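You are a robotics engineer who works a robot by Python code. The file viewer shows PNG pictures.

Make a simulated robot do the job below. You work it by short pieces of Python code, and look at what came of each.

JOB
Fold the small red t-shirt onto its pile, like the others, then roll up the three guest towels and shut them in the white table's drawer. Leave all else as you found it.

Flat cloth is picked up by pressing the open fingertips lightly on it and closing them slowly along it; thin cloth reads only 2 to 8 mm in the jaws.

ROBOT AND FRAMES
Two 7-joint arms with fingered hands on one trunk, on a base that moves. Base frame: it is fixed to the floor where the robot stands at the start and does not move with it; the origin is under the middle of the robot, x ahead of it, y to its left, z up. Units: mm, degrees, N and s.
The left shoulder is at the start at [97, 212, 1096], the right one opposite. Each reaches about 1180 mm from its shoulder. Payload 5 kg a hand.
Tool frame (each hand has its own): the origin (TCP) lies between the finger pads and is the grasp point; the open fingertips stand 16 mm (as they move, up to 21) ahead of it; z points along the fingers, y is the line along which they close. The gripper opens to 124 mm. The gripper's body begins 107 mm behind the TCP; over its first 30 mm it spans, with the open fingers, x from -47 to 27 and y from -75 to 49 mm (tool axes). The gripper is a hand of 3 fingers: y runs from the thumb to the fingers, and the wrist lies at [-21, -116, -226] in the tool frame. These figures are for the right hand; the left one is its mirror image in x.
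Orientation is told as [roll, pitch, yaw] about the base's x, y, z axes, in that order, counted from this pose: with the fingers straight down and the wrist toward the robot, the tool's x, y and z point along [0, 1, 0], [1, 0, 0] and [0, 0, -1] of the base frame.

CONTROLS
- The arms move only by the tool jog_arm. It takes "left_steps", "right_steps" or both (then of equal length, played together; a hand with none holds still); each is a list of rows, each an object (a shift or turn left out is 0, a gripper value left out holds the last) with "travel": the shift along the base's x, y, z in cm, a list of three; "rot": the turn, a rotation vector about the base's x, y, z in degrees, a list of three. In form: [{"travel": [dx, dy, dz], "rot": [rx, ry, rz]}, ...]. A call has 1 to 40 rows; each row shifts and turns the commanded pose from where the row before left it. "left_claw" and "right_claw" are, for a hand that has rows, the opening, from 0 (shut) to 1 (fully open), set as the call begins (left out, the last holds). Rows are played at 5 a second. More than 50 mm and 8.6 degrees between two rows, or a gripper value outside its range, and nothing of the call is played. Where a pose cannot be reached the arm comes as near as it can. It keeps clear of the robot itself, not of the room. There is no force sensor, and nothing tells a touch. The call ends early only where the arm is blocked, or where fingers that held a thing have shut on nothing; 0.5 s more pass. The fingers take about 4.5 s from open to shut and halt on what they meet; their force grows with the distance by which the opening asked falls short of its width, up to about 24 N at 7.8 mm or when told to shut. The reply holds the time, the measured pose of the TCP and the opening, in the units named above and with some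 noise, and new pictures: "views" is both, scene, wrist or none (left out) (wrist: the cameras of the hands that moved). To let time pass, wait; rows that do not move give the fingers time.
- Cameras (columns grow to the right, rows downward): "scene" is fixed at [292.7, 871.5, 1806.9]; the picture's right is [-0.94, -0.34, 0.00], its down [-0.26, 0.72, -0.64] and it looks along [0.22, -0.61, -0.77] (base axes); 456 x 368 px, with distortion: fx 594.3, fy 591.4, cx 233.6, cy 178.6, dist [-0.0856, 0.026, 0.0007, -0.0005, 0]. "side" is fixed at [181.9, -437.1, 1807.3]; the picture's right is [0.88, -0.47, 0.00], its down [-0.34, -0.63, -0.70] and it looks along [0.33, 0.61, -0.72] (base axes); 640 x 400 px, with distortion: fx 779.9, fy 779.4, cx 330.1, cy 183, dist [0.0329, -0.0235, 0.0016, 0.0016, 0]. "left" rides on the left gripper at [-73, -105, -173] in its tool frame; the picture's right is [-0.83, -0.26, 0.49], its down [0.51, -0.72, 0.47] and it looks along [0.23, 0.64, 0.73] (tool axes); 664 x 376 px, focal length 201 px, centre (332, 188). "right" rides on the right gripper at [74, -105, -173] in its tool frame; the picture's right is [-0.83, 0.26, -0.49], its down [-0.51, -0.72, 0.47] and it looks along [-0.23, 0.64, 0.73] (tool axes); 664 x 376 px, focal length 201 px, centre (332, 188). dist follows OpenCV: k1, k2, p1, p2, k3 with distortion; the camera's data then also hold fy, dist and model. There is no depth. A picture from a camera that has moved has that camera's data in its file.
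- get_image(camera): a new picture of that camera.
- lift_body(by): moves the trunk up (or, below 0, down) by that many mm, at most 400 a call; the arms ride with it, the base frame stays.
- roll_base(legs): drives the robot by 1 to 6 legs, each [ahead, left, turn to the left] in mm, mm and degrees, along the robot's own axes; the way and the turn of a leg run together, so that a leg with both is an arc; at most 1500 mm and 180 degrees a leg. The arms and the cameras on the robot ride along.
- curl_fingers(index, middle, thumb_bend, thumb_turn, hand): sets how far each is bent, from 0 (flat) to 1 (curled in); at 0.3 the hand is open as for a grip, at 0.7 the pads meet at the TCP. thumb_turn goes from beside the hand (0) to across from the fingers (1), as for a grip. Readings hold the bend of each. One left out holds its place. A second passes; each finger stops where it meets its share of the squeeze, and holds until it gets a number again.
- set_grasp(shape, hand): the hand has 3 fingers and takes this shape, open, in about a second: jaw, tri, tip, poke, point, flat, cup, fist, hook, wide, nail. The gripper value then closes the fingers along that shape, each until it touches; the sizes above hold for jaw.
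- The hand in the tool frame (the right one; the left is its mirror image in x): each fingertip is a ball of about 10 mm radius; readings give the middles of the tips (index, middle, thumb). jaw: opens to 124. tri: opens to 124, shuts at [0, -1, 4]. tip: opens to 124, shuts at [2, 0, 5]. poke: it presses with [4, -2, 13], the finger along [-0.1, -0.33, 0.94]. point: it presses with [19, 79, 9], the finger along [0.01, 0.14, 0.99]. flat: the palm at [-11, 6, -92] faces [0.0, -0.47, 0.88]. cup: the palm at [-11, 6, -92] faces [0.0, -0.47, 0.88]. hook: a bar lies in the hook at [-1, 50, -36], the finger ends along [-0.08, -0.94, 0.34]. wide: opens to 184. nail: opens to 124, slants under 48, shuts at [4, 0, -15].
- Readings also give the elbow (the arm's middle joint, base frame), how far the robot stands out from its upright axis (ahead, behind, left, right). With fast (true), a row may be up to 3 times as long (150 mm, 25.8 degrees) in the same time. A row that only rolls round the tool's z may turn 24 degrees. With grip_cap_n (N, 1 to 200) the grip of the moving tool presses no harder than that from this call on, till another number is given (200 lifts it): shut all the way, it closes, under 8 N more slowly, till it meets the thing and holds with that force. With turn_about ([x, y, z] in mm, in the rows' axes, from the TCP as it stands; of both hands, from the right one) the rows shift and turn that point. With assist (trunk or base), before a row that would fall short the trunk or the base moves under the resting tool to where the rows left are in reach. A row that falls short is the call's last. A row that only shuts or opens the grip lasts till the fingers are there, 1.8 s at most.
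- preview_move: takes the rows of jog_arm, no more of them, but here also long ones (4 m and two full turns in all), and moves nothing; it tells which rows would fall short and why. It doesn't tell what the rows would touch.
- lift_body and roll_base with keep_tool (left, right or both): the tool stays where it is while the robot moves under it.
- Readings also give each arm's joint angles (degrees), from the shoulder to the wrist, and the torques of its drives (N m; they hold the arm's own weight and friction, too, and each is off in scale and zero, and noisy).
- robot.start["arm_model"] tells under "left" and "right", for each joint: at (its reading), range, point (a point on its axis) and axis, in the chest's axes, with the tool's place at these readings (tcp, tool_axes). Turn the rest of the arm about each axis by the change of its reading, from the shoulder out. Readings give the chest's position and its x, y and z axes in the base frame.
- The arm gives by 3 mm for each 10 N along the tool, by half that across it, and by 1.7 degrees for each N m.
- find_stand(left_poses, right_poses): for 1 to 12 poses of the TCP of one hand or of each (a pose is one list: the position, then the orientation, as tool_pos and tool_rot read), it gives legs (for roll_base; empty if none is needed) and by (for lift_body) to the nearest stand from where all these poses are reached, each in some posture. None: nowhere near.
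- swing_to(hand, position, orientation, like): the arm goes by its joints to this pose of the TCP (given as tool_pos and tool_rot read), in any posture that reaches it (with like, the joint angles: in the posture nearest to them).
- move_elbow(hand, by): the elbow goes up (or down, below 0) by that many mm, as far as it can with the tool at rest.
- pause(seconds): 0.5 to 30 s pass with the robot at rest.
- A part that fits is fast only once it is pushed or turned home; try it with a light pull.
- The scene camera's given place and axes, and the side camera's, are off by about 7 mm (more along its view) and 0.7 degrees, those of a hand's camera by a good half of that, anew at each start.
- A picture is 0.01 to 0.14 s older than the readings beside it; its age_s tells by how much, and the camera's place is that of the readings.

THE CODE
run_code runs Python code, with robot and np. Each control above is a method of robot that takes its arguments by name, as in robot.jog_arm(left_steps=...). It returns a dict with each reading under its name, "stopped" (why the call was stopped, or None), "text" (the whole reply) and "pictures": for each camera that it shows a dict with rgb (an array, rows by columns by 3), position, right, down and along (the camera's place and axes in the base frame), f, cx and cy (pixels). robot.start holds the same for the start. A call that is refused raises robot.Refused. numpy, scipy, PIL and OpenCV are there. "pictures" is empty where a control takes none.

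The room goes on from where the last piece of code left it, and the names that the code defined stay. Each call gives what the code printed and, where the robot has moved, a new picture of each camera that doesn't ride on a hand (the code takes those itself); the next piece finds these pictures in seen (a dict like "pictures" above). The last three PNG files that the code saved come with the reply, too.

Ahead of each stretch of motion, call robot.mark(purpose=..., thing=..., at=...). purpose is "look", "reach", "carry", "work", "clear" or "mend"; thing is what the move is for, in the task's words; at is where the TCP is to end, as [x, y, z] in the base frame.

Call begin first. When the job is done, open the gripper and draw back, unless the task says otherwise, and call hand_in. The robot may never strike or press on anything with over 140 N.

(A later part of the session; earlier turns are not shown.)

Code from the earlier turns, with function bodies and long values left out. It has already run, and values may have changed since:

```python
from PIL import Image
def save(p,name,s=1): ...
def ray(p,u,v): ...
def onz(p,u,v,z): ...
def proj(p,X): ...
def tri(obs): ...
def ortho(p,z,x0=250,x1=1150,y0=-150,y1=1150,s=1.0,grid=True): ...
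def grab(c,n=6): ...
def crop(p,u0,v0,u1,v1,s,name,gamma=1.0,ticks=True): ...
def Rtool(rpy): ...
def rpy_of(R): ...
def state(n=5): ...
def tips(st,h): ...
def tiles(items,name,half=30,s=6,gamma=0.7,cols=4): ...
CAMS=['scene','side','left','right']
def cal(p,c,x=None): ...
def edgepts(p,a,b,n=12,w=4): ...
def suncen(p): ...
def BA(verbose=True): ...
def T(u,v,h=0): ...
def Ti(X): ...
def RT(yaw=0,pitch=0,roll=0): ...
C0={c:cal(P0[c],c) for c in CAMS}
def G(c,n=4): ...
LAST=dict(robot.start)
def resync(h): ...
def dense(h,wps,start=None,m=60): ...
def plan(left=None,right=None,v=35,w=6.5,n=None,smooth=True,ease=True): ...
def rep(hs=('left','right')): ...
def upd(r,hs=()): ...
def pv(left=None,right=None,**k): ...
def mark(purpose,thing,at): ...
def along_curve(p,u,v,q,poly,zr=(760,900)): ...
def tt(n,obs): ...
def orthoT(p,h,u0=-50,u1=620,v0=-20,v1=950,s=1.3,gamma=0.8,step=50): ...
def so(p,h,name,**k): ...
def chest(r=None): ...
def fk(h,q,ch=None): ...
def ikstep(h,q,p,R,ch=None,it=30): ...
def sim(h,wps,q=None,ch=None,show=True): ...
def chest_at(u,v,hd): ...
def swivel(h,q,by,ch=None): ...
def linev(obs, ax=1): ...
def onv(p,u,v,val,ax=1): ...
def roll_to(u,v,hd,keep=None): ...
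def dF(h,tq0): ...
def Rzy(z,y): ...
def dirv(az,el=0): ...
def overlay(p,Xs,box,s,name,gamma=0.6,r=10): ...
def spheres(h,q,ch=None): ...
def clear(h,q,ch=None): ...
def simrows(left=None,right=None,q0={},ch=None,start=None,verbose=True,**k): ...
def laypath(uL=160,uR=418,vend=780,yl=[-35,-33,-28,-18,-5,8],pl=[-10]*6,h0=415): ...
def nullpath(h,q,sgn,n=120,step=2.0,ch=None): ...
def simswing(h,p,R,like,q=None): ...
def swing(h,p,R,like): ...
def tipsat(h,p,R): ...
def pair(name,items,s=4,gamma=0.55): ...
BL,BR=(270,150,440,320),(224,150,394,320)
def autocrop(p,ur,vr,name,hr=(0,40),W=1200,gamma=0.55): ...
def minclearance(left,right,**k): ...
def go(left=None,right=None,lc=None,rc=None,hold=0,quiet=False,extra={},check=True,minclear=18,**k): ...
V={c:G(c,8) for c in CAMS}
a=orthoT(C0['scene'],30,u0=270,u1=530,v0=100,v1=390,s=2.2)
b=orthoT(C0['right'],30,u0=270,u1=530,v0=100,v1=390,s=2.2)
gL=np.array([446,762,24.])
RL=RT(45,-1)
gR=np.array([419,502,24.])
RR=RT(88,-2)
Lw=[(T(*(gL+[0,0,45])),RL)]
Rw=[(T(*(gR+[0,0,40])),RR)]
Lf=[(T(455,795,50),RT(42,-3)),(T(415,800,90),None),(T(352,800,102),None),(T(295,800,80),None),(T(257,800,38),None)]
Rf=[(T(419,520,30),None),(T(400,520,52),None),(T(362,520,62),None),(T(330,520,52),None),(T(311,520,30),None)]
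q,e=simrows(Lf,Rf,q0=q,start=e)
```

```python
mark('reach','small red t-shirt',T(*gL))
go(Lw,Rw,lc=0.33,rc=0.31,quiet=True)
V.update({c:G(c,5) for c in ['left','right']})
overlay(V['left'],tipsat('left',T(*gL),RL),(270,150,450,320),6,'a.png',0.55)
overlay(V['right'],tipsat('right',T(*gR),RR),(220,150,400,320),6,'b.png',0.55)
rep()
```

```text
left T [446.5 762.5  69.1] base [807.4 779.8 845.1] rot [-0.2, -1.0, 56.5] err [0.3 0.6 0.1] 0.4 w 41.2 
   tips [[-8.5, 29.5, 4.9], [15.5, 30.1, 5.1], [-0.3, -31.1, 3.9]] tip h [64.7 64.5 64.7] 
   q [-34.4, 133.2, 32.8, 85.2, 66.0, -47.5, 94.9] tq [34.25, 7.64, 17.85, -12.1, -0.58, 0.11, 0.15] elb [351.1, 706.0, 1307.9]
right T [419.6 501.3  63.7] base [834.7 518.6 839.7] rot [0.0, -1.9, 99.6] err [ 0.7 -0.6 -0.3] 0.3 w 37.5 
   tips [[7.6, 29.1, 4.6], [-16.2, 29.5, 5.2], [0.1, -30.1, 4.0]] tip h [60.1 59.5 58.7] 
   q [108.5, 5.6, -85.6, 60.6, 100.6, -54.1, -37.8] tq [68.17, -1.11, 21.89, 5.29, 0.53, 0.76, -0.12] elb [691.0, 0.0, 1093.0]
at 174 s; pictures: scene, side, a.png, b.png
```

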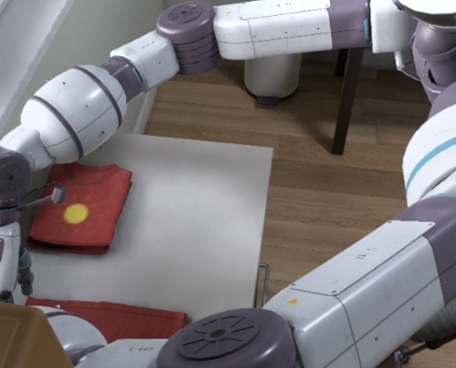

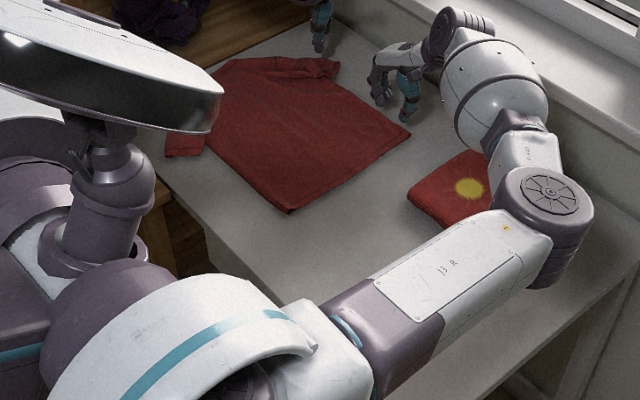

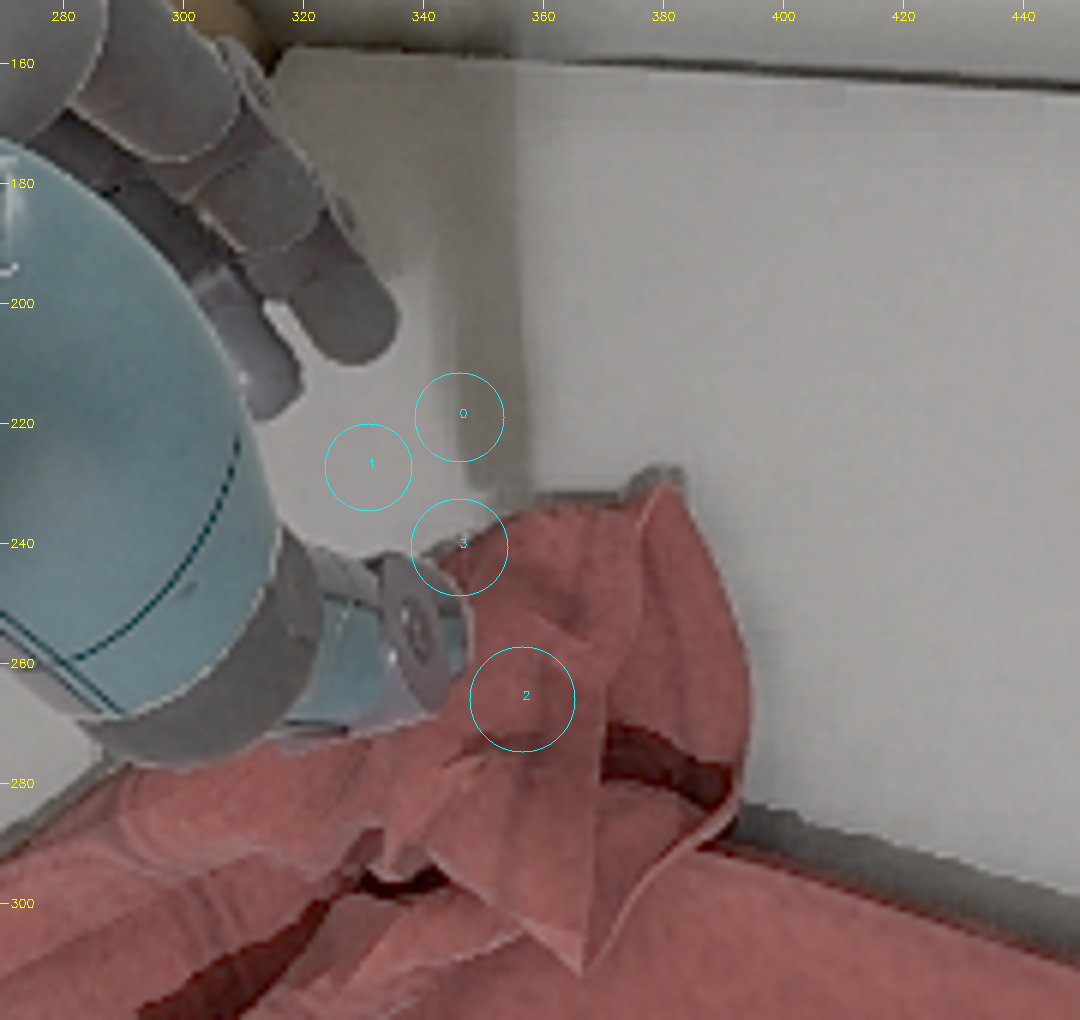

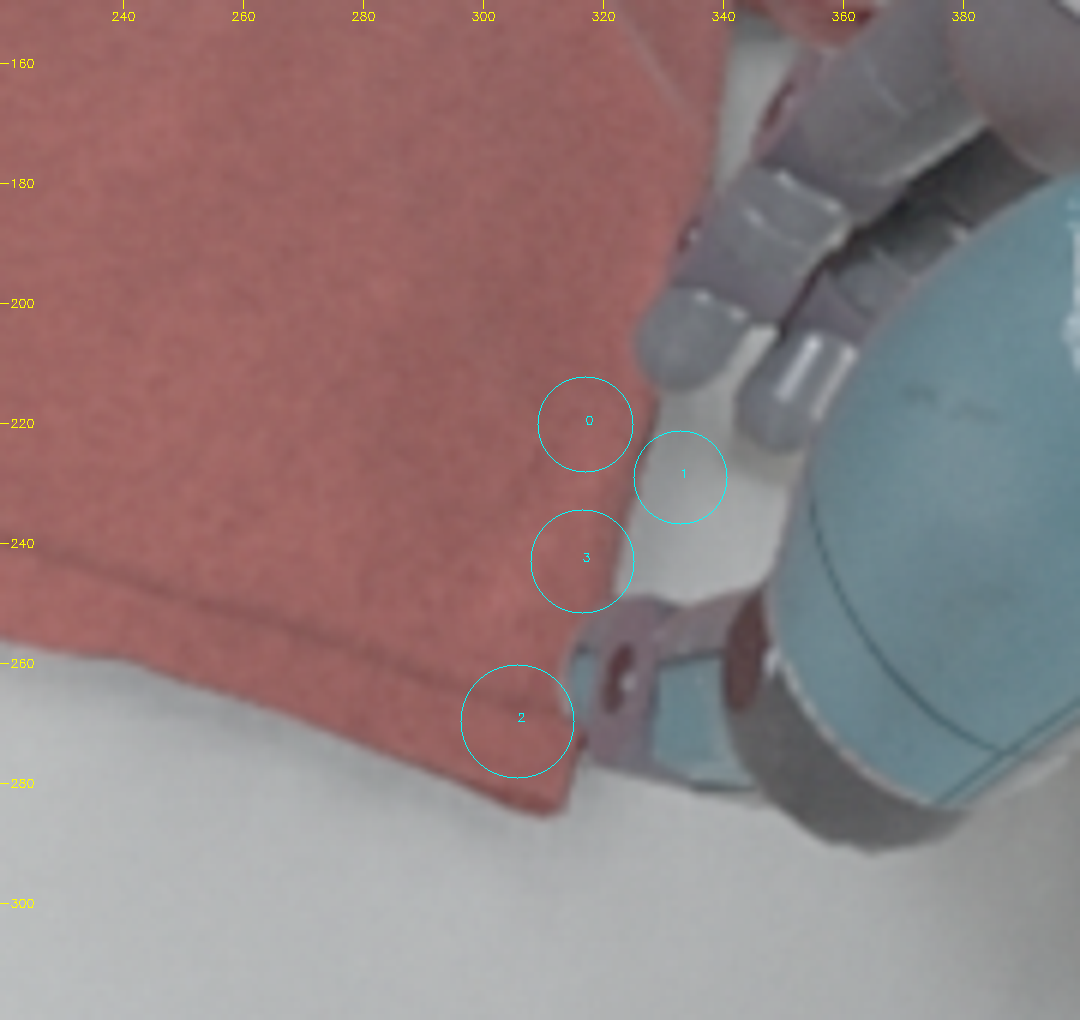

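```python
gL=np.array([442,758,20.]);gR=np.array([417,505,19.])
go([(T(*gL),None)],[(T(*gR),None)],v=14)
```

```text
t 176.1 rows 6 clear (36, 'wrist', 'sill', 'right', 5)
left T [441.9 758.5  20.1] base [803.8 774.9 796.1] rot [-0.2, -1.0, 56.5] err [-0.2  0.4  0.1] 0.4 w 41.2 
   tips [[-8.5, 29.5, 4.9], [15.5, 30.1, 5.1], [-0.3, -31.1, 3.9]] tip h [15.7 15.5 15.7] 
   q [-38.9, 134.2, 32.7, 84.2, 62.2, -45.4, 99.7] tq [35.77, 6.24, 17.4, -11.54, -0.43, -0.13, 0.11] elb [365.2, 704.1, 1283.9]
right T [418.1 504.5  21.8] base [832.6 521.5 797.8] rot [-0.1, -1.6, 99.6] err [ 1.2 -0.2  2.8] 0.5 w 37.5 
   tips [[7.6, 29.1, 4.6], [-16.2, 29.5, 5.2], [0.1, -30.1, 4.0]] tip h [18.  17.5 17. ] 
   q [105.4, 4.4, -85.4, 58.1, 99.0, -52.9, -39.8] tq [60.8, -2.12, 15.37, 5.07, 0.1, 0.45, -0.34] elb [683.0, 7.9, 1067.9]
at 176 s; pictures: scene, side
```

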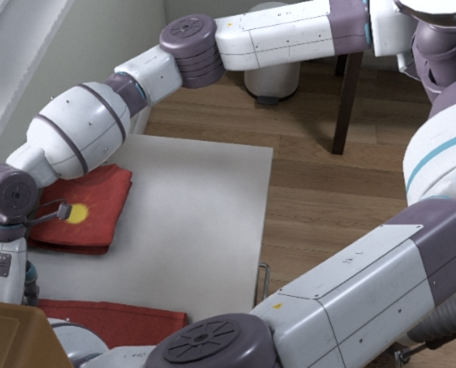

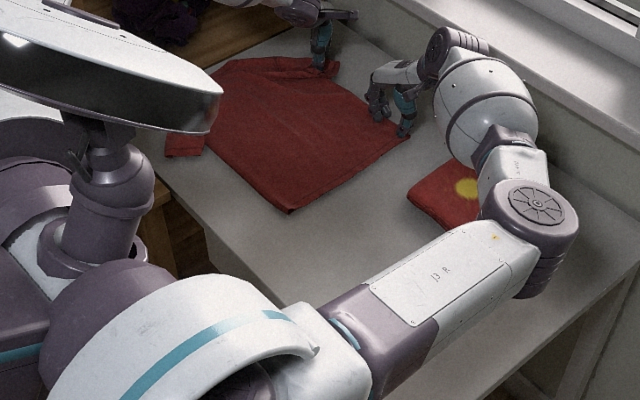

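```python
go([(T(442,758,16.5),None)],[(T(417,505,20),None)],v=6,check=False)
eL=Ti(LAST['left_tool_pos'])[2]
go([(T(439,755,min(eL-1.5,18)),None)],[(T(417,517,20),None)],lc=0,rc=0,n=7,hold=2,check=False)
V.update({c:G(c,2) for c in ['left','right']})
pair('a.png',[(V['left'],BL),(V['right'],BR)])
```

```text
t 176.8 rows 1 clear (36, 'wrist', 'sill', 'right', 0)
left T [442.3 758.1  18. ] base [804.2 774.6 794. ] rot [-0.3, -0.9, 56.5] err [0.2 0.1 1.5] 0.5 w 41.5 
   tips [[-8.5, 29.5, 4.9], [15.5, 30.1, 5.1], [-0.5, -31.3, 3.2]] tip h [13.6 13.3 14.3] 
   q [-39.2, 134.3, 32.8, 84.1, 62.2, -45.2, 99.8] tq [34.36, 5.5, 15.74, -10.01, -0.25, -0.18, 0.06] elb [366.1, 703.1, 1282.9]
right T [418.2 504.5  21.7] base [832.7 521.5 797.7] rot [-0.1, -1.6, 99.7] err [ 1.3 -0.2  1.7] 0.4 w 38.8 
   tips [[7.6, 29.1, 4.6], [-16.2, 29.5, 5.2], [-0.4, -30.0, 3.4]] tip h [17.9 17.4 17.5] 
   q [105.4, 4.4, -85.4, 58.1, 99.0, -52.9, -39.9] tq [61.77, -0.43, 17.73, 5.42, 0.51, 0.48, -0.27] elb [683.0, 7.9, 1067.9]
t 180.8 rows 9 clear (36, 'wrist', 'sill', 'right', 0)
left T [439.9 755.   17.6] base [802.5 771.1 793.6] rot [-0.2, -1.1, 56.4] err [0.9 0.2 1.1] 0.5 w 0.0 
   tips [[-11.1, 3.3, 5.4], [15.1, 2.4, 4.8], [-0.5, -10.6, 4.3]] tip h [12.3 12.8 13.1] 
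   q [-39.1, 134.2, 32.7, 84.8, 61.5, -45.5, 100.5] tq [33.03, 5.64, 15.94, -9.8, -0.23, -0.01, 0.15] elb [364.9, 704.0, 1283.1]
right T [417.7 516.4  21.7] base [829.8 533.  797.7] rot [-0.1, -1.8, 99.7] err [ 0.8 -0.5  1.7] 0.3 w 0.0 
   tips [[7.1, 3.2, 4.2], [-15.0, 1.0, 4.9], [0.3, -13.6, 3.5]] tip h [17.6 16.9 17.8] 
   q [105.9, 3.1, -86.4, 56.7, 100.1, -52.2, -40.2] tq [61.68, -3.24, 17.64, 5.34, 0.46, 0.44, -0.18] elb [681.2, 19.0, 1071.1]
at 181 s; pictures: scene, side, a.png
```

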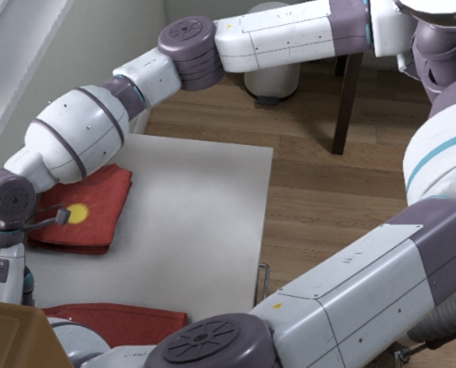

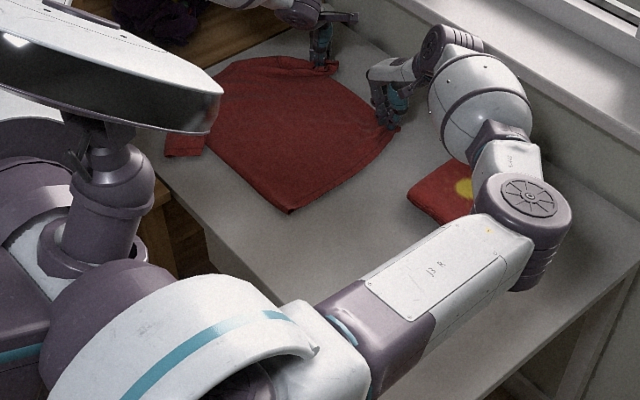

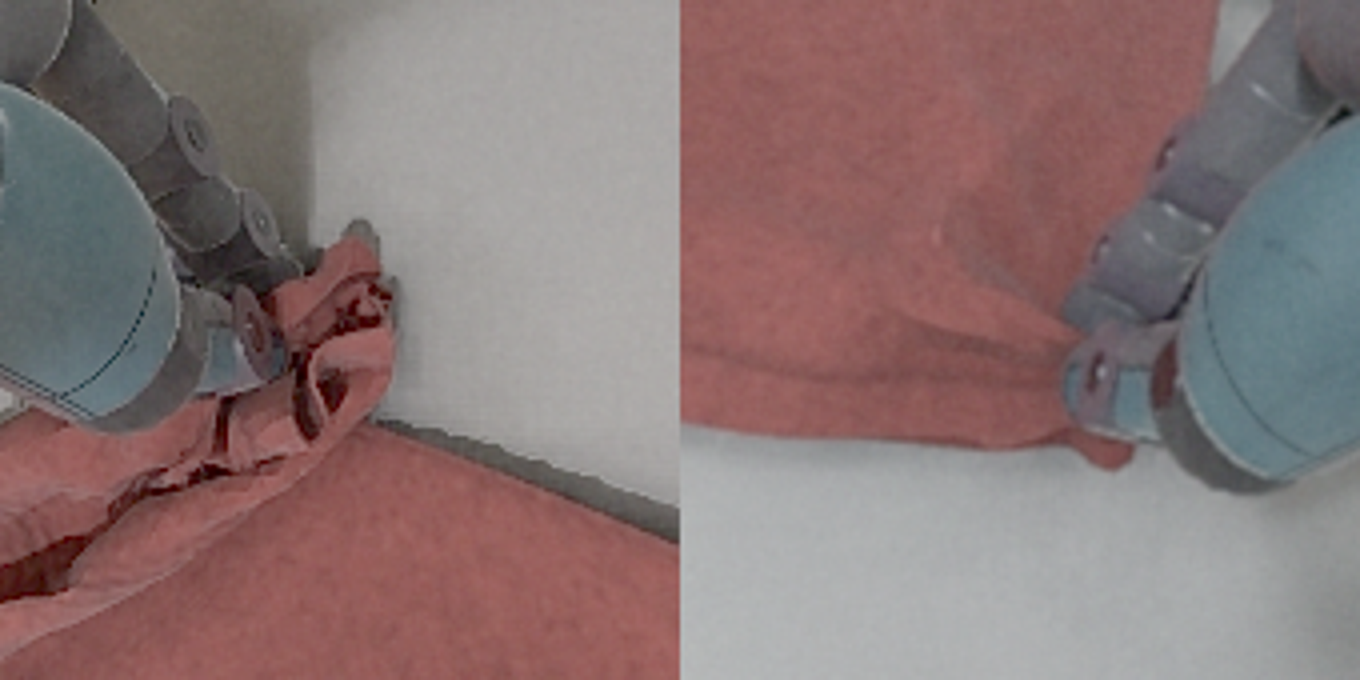

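```python
mark('work','small red t-shirt',T(257,795,36))
go([(T(443,765,38),None),(T(448,792,55),RT(45,-3))],[(T(416,515,32),None),(T(412,508,42),None)],v=14,quiet=True)
V={c:G(c,4) for c in CAMS}
crop(V['left'],200,150,560,376,3,'a.png',0.55);crop(V['right'],150,60,420,330,4,'b.png',0.55)
crop(V['side'],200,20,440,180,5,'c.png',0.55);rep()
```

```text
left T [448.6 792.4  54.8] base [803.4 809.5 830.8] rot [0.0, -2.8, 56.8] err [ 0.5  0.5 -0.2] 0.2 w 0.0 
   tips [[-11.1, 3.3, 5.4], [15.1, 2.4, 4.8], [-0.5, -10.6, 4.3]] tip h [49.6 50.1 50. ] 
   q [-35.9, 132.4, 32.0, 83.2, 63.0, -45.5, 96.0] tq [34.82, 7.49, 17.41, -12.21, -0.57, -0.18, 0.13] elb [348.1, 709.9, 1297.0]
right T [413.1 508.6  40.5] base [826.9 524.4 816.5] rot [0.0, -1.9, 99.6] err [ 1.   0.8 -1.5] 0.3 w 0.0 
   tips [[7.1, 3.2, 4.2], [-15.0, 1.0, 4.9], [0.3, -13.6, 3.5]] tip h [36.4 35.6 36.6] 
   q [106.9, 5.0, -85.9, 60.3, 99.5, -52.8, -37.9] tq [68.35, 0.19, 21.33, 6.03, 0.58, 0.65, -0.31] elb [687.0, 4.1, 1080.1]
at 183 s; pictures: scene, side, a.png, b.png, c.png
```

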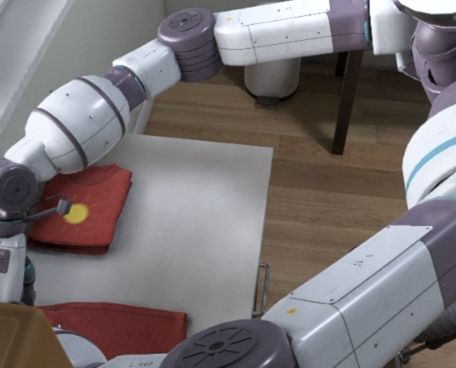

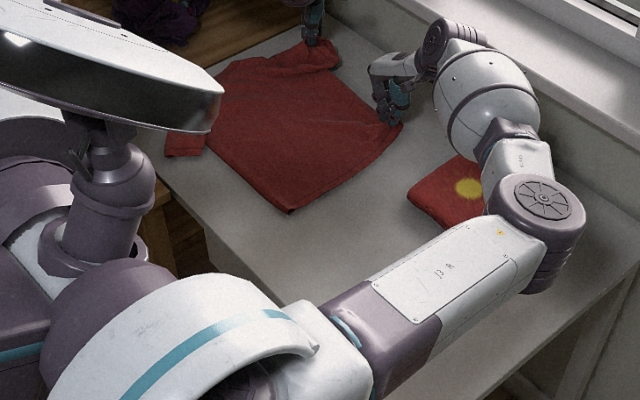

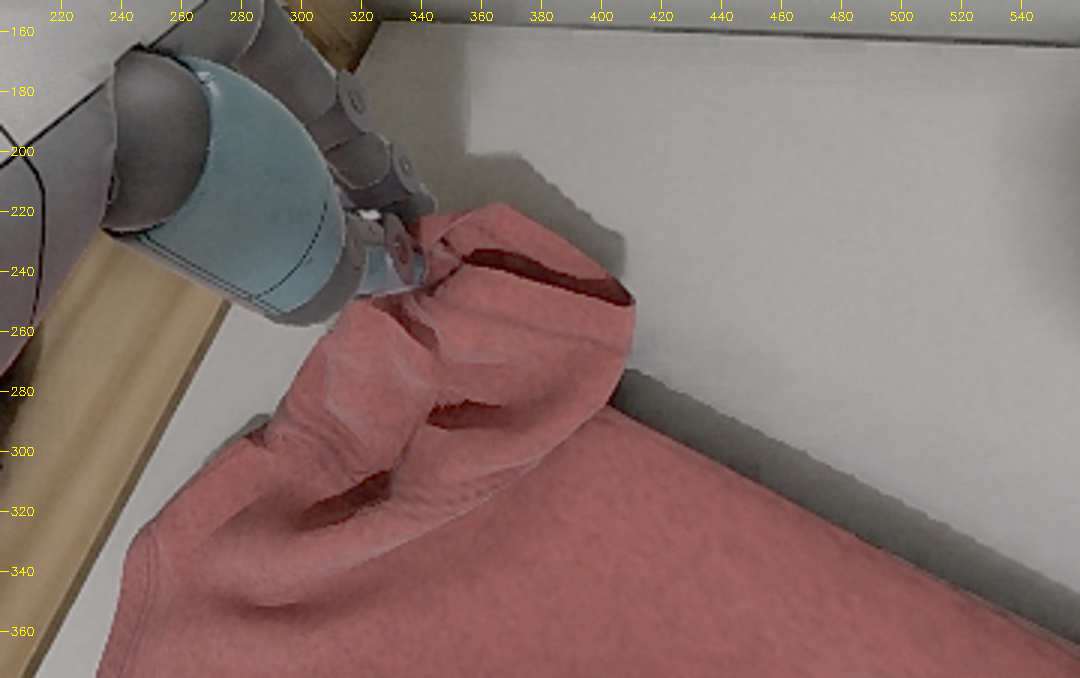

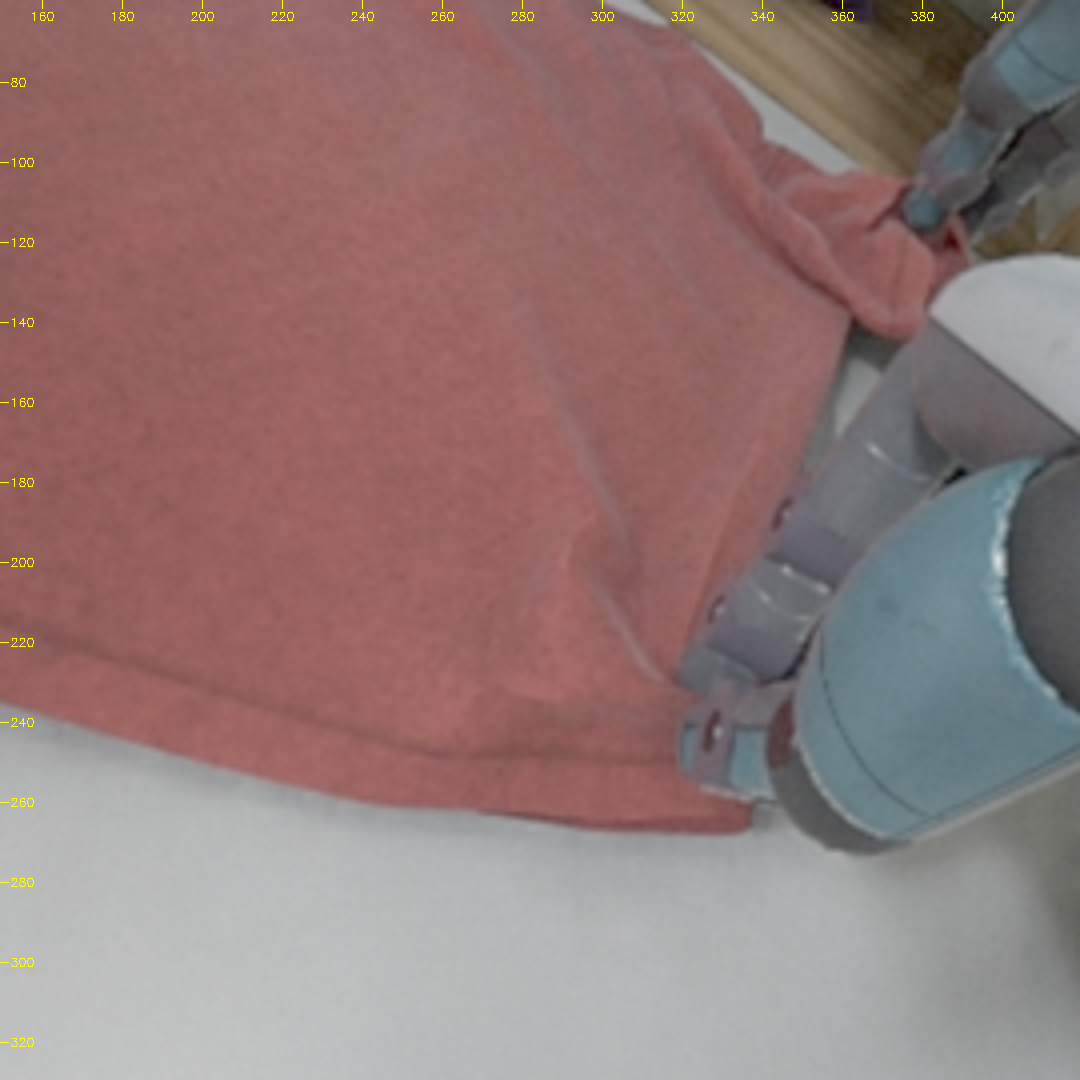

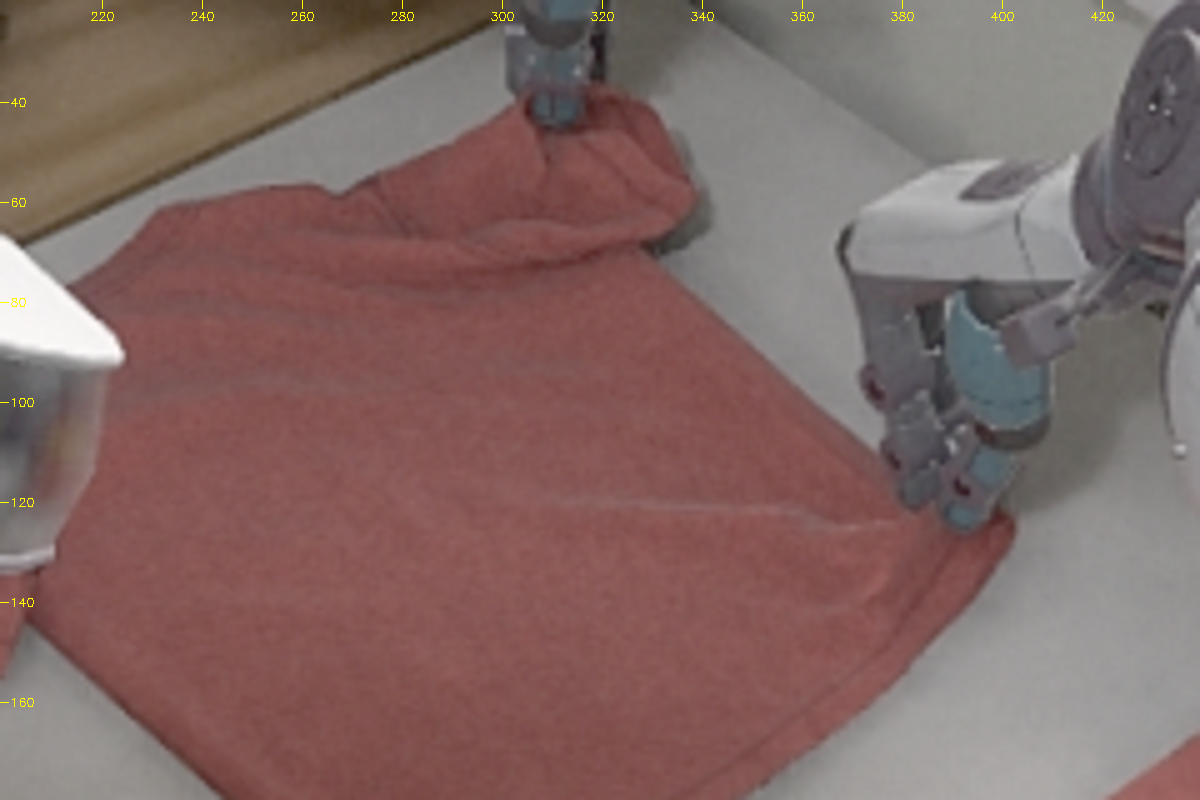

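```python
Lf=[(T(466,794,50),RT(45,-3)),(T(425,792,98),RT(48,-3)),(T(352,790,118),RT(52,-3)),(T(288,790,92),RT(58,-3)),(T(248,790,40),RT(62,-3))]
Rf=[(T(414,510,40),None),(T(394,511,58),None),(T(362,511,65),None),(T(332,511,54),None),(T(311,511,33),None)]
q,e=simrows(Lf,Rf,v=20)
go(Lf,Rf,v=20,quiet=True)
V={c:G(c,4) for c in CAMS}
save(V['left'],'a.png',2);save(V['right'],'b.png',2)
so(V['side'],10,'c.png',v0=400,v1=920,u0=0,u1=560,s=2,gamma=0.6);rep()
```

```text
left 17 rows err 0.2 clear (34, 'hand', 'sill', 1) q [-23. 116.  23. 112.  49. -67. 120.] elb [-142.  864.  520.] wr [169. 688. 259.]
right 17 rows err 0.2 clear (48, 'wrist', 'sill', 1) q [108.  11. -91.  81.  90. -47. -20.] elb [170. -24. 306.] wr [328. 387. 254.]
  arm-arm (96, 'cam', 'hand', 0)
left T [248.8 790.4  39.5] base [608.2 766.5 815.5] rot [-0.2, -3.1, 73.7] err [ 0.7  0.5 -0.5] 0.3 w 0.0 
   tips [[-11.1, 3.3, 5.4], [15.1, 2.4, 4.8], [-0.5, -10.6, 4.3]] tip h [34.3 34.8 34.6] 
   q [-23.5, 116.1, 23.4, 112.2, 48.6, -67.0, 119.9] tq [24.88, 13.56, 19.27, -6.1, -0.6, -0.6, 0.07] elb [209.9, 758.9, 1295.1]
right T [312.  511.   32.2] base [727.4 506.  808.2] rot [0.0, -1.9, 99.6] err [ 1.   0.2 -0.8] 0.3 w 0.0 
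   tips [[7.1, 3.2, 4.2], [-15.0, 1.0, 4.9], [0.3, -13.6, 3.5]] tip h [28.1 27.3 28.3] 
   q [107.5, 11.1, -91.4, 80.6, 90.3, -46.7, -19.9] tq [63.5, -1.09, 23.54, 4.05, 0.5, 0.95, -0.2] elb [697.9, -45.9, 1082.0]
at 187 s; pictures: scene, side, a.png, b.png, c.png
```

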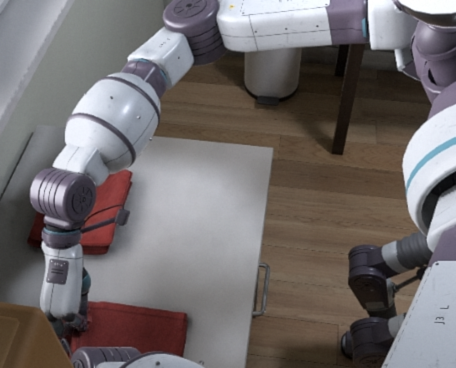

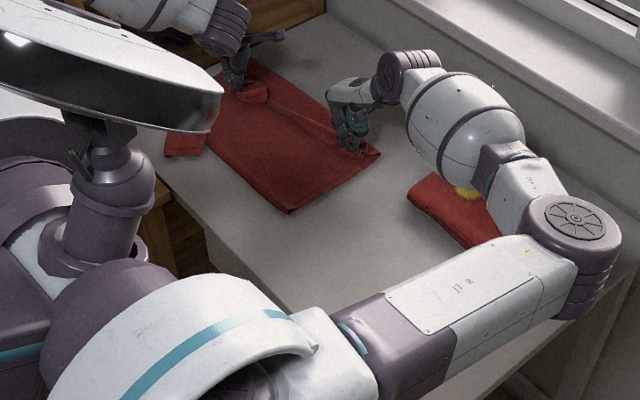

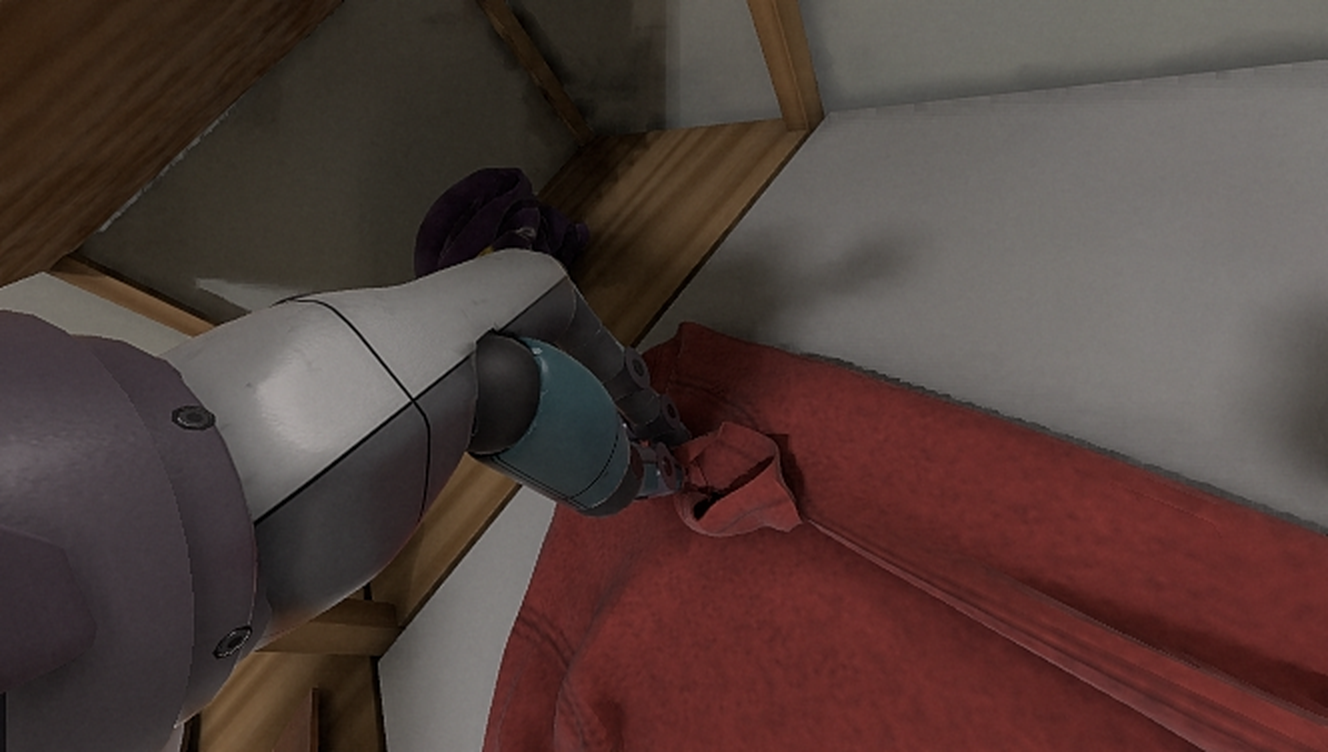

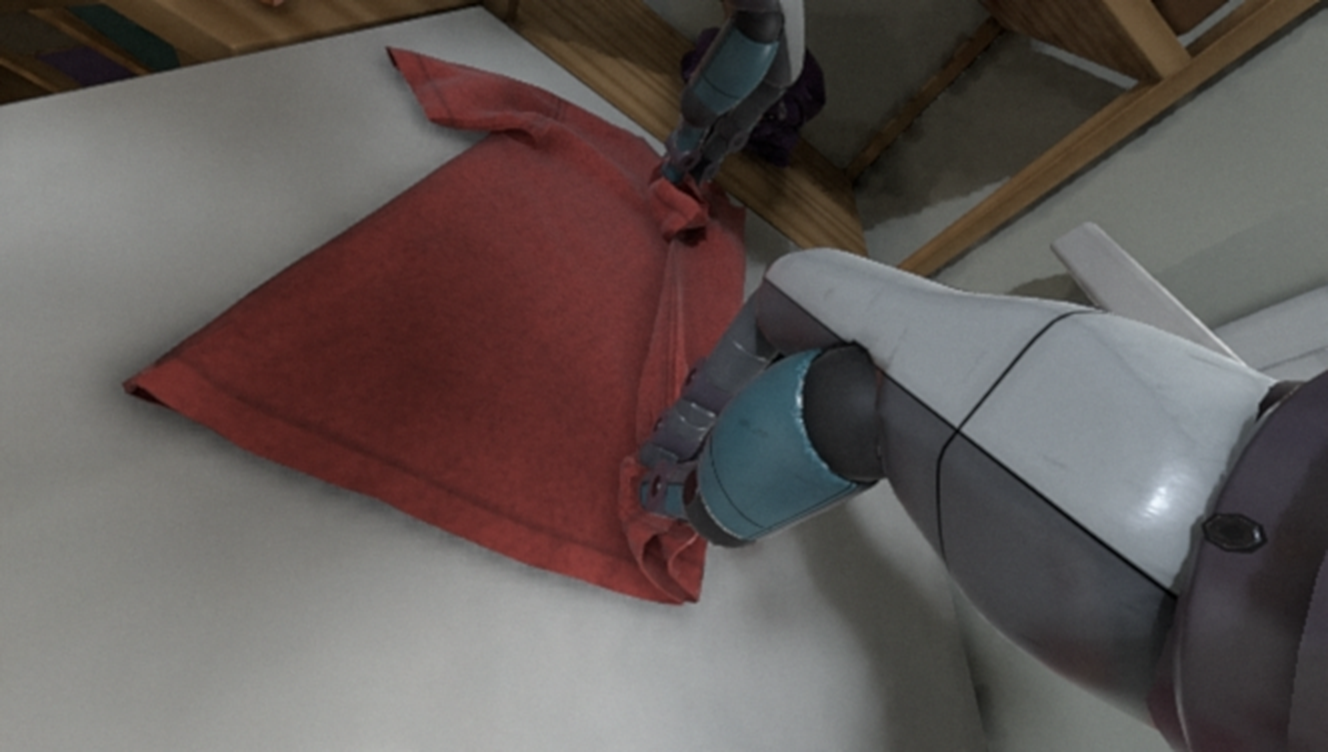

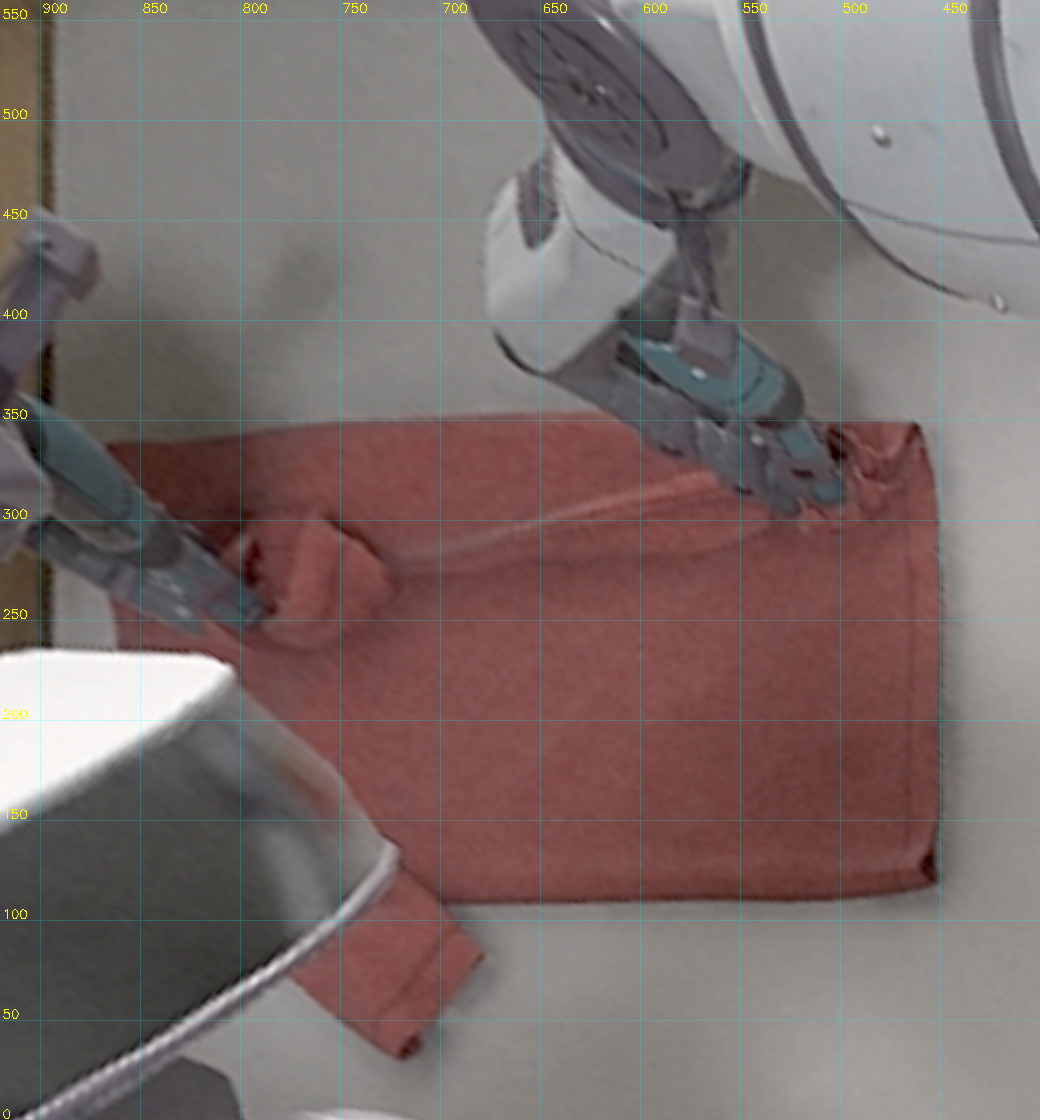

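```python
mark('clear','small red t-shirt',T(245,790,100))
go([(T(247,789,30),None)],[(T(309,511,27),None)],lc=0.36,rc=0.31,hold=5,quiet=True,check=False)
Lw=[(T(243,786,90),RT(58,-3)),(T(90,735,120),RT(10,-3))]
Rw=[(T(307,509,85),None),(T(140,490,120),RT(88,-3))]
q,e=simrows(Lw,Rw)
mark('reach','small red t-shirt',T(60,735,18))
go(Lw,Rw)
V={c:G(c,6) for c in CAMS}
so(V['left'],8,'a.png',v0=420,v1=920,u0=0,u1=420,s=2.3,gamma=0.6);so(V['right'],8,'b.png',v0=420,v1=920,u0=0,u1=420,s=2.3,gamma=0.6)
```

```text
left 11 rows err 0.2 clear (40, 'fore', 'post', 3) q [ -6.  60.  41. 135.  53. -72.  31.] elb [-451.  852.  225.] wr [-39. 734. 339.]
right 11 rows err 0.1 clear (94, 'hand', 'table', 0) q [115.  18. -93. 111.  75. -48.  12.] elb [172. -80. 363.] wr [157. 362. 339.]
  arm-arm (94, 'cam', 'hand', 0)
STOPPED: stopped in row 3 (right hand): the held thing left the tool; the commanded pose is now the measured one
time: 189.2
left_tool_pos: [603.1, 761.0, 865.1]
left_tool_rot: [-0.2, -3.1, 68.2]
left_width: 45.0
left_shape: jaw
left_bend: [0.56, 0.56, 0.56, 1.0]
left_fingertips: [[-8.4, 32.2, 5.2], [16.3, 32.4, 5.9], [0.1, -32.2, 4.4]]
left_joint angles: [-15.0, 112.1, 21.5, 115.6, 49.4, -67.8, 110.8]
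left_joint torques: [21.9, 17.09, 20.54, -5.55, -0.67, -0.41, 0.12]
left_elbow: [167.0, 762.9, 1300.9]
right_tool_pos: [721.7, 502.5, 859.8]
right_tool_rot: [-0.1, -2.0, 99.6]
right_width: 37.5
right_shape: jaw
right_bend: [0.58, 0.58, 0.58, 1.0]
right_fingertips: [[8.2, 27.9, 4.7], [-15.0, 28.5, 4.8], [0.2, -29.9, 4.2]]
right_joint angles: [110.9, 12.2, -90.1, 83.8, 91.3, -49.1, -17.0]
right_joint torques: [62.1, 1.03, 23.99, 4.35, 0.21, 1.03, -0.12]
right_elbow: [704.1, -52.9, 1111.0]
left joints allow a turn about the tool's z of: [60.0, -90.0]
right joints allow a turn about the tool's z of: [150.0, -140.0]
trunk travel left (down, up): [-386.0, 178.0]
robot x, y, heading: [107.9, 73.6, 15.2]
stands out: [780.0, 280.0, 740.0, 350.0]
chest position: [162.3, 89.3, 1201.1]
chest axes: [[0.8321, 0.2223, -0.5082], [-0.2582, 0.9661, -0.0002], [0.4909, 0.1314, 0.8613]]
stopped in row 3 (right hand): the held thing left the tool; the commanded pose is now the measured one
NOTE ['stopped in row 3 (right hand): the held thing left the tool; the commanded pose is now the measured one']
left T [242.6 786.   89.1] base [603.1 761.  865.1] rot [-0.2, -3.1, 68.2] err [0. 0. 0.] 0.0 w 45.0 
   tips [[-8.4, 32.2, 5.2], [16.3, 32.4, 5.9], [0.1, -32.2, 4.4]] tip h [85.7 84.9 83. ] 
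   q [-15.0, 112.1, 21.5, 115.6, 49.4, -67.8, 110.8] tq [21.9, 17.09, 20.54, -5.55, -0.67, -0.41, 0.12] elb [167.0, 762.9, 1300.9]
right T [305.7 508.7  83.8] base [721.7 502.5 859.8] rot [-0.1, -2.0, 99.6] err [0. 0. 0.] 0.0 w 37.5 
   tips [[8.2, 27.9, 4.7], [-15.0, 28.5, 4.8], [0.2, -29.9, 4.2]] tip h [80.1 80.  78.6] 
   q [110.9, 12.2, -90.1, 83.8, 91.3, -49.1, -17.0] tq [62.1, 1.03, 23.99, 4.35, 0.21, 1.03, -0.12] elb [704.1, -52.9, 1111.0]
Traceback (most recent call last):
  File "code87", line 8, in <module>
    go(Lw,Rw)
    ~~^^^^^^^
  File "code73", line 32, in go
    rep(list(e));raise RuntimeError('stopped')
                 ^^^^^^^^^^^^^^^^^^^^^^^^^^^^^
RuntimeError: stopped
at 189 s; pictures: scene, side
```

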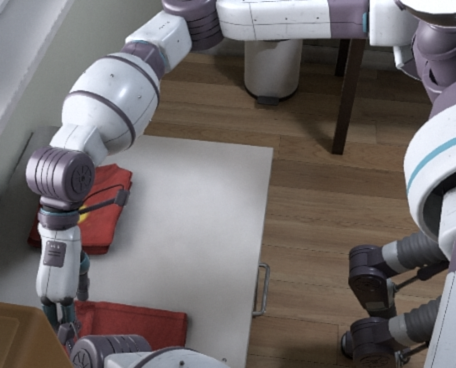

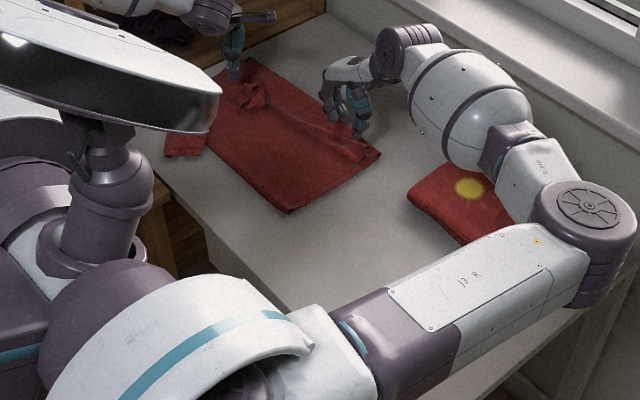

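```python
Lw=[(T(90,735,120),RT(10,-3))];Rw=[(T(140,490,120),RT(88,-3))]
go(Lw,Rw)
V={c:G(c,6) for c in CAMS}
so(V['left'],8,'a.png',v0=420,v1=920,u0=0,u1=420,s=2.3,gamma=0.6);so(V['right'],8,'b.png',v0=420,v1=920,u0=0,u1=420,s=2.3,gamma=0.6)
```

```text
t 191.7 rows 9 clear (42, 'fore', 'post', 'left', 0)
left T [ 91.1 734.9 119.7] base [465.3 679.9 895.7] rot [0.2, -2.9, 21.8] err [ 1.1  0.2 -0.3] 0.2 w 45.0 
   tips [[-8.4, 32.2, 5.2], [16.3, 32.4, 5.9], [0.1, -32.2, 4.4]] tip h [116.1 115.5 113.7] 
   q [-9.2, 62.3, 42.0, 135.0, 52.9, -69.7, 32.8] tq [6.08, 19.07, 19.56, 4.15, -0.14, 1.13, 0.2] elb [-91.0, 691.0, 1019.1]
right T [140.8 489.8 120. ] base [564.2 450.2 896. ] rot [0.1, -3.2, 99.8] err [ 0.8 -0.   0. ] 0.2 w 37.5 
   tips [[8.2, 27.9, 4.7], [-15.0, 28.5, 4.8], [0.2, -29.9, 4.2]] tip h [116.9 116.8 114.1] 
   q [113.7, 18.2, -92.4, 111.1, 75.2, -48.5, 11.2] tq [55.82, 0.68, 24.35, 3.06, -0.08, 1.18, -0.26] elb [711.0, -102.0, 1133.9]
at 192 s; pictures: scene, side, a.png, b.png
```

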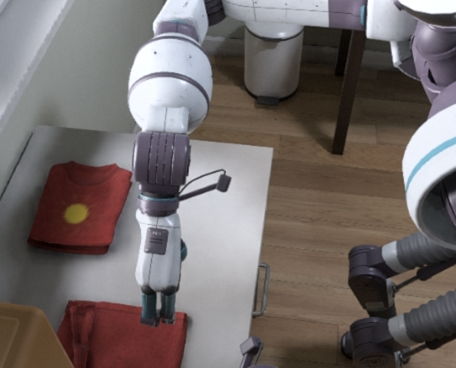

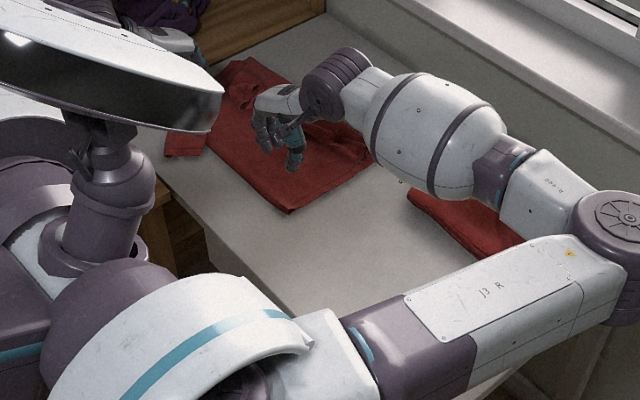

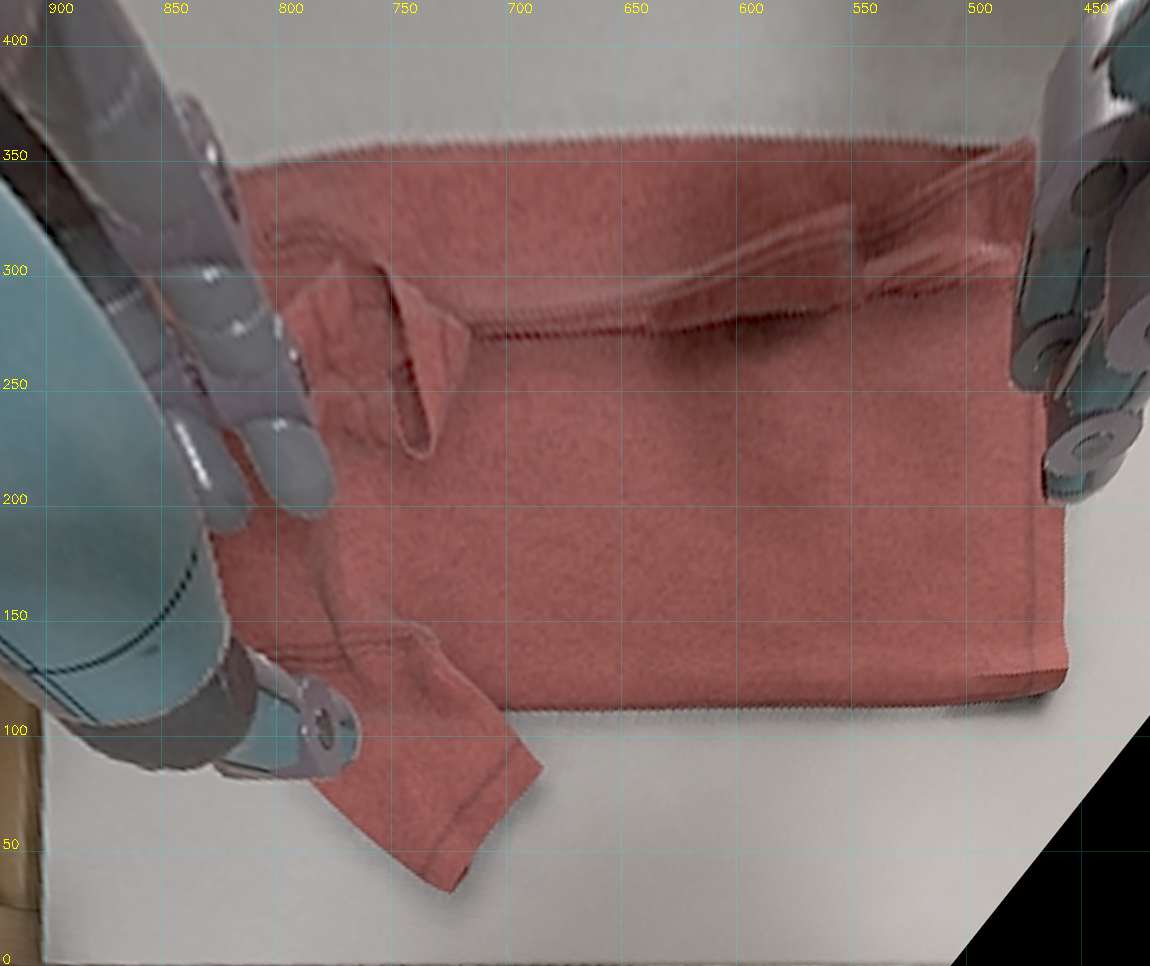

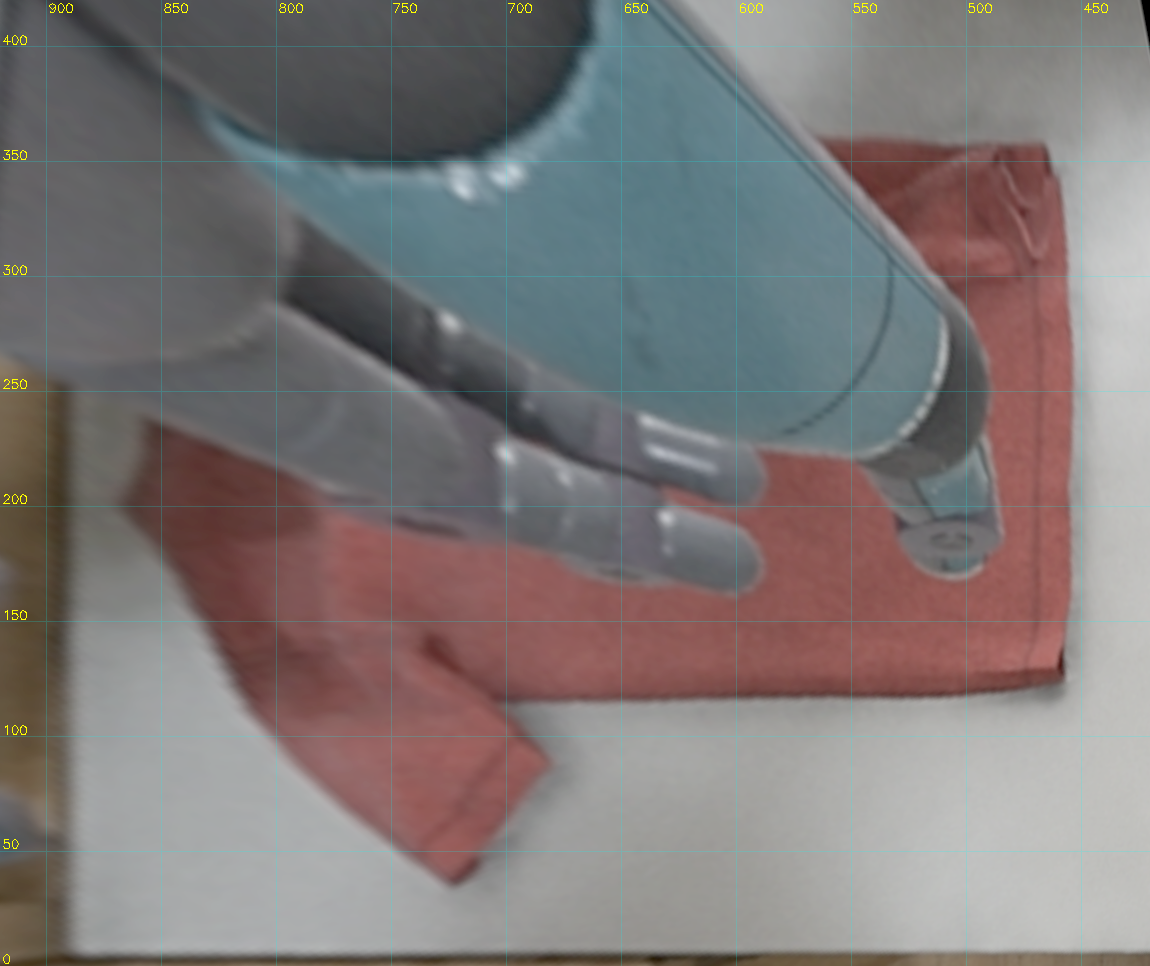

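```python
import inspect
for c in ['side','scene','left','right']: V[c]=G(c)
so(V['left'],6,'a.png',u0=-20,u1=420,v0=420,v1=920,s=2,gamma=0.6)
so(V['right'],6,'b.png',u0=-20,u1=420,v0=420,v1=920,s=2,gamma=0.6)
save(V['side'],'c.png') if False else Image.fromarray(V['side']['rgb']).resize((1280,800),Image.BICUBIC).save('c.png')
```

```text
at 192 s; pictures: a.png, b.png, c.png
```

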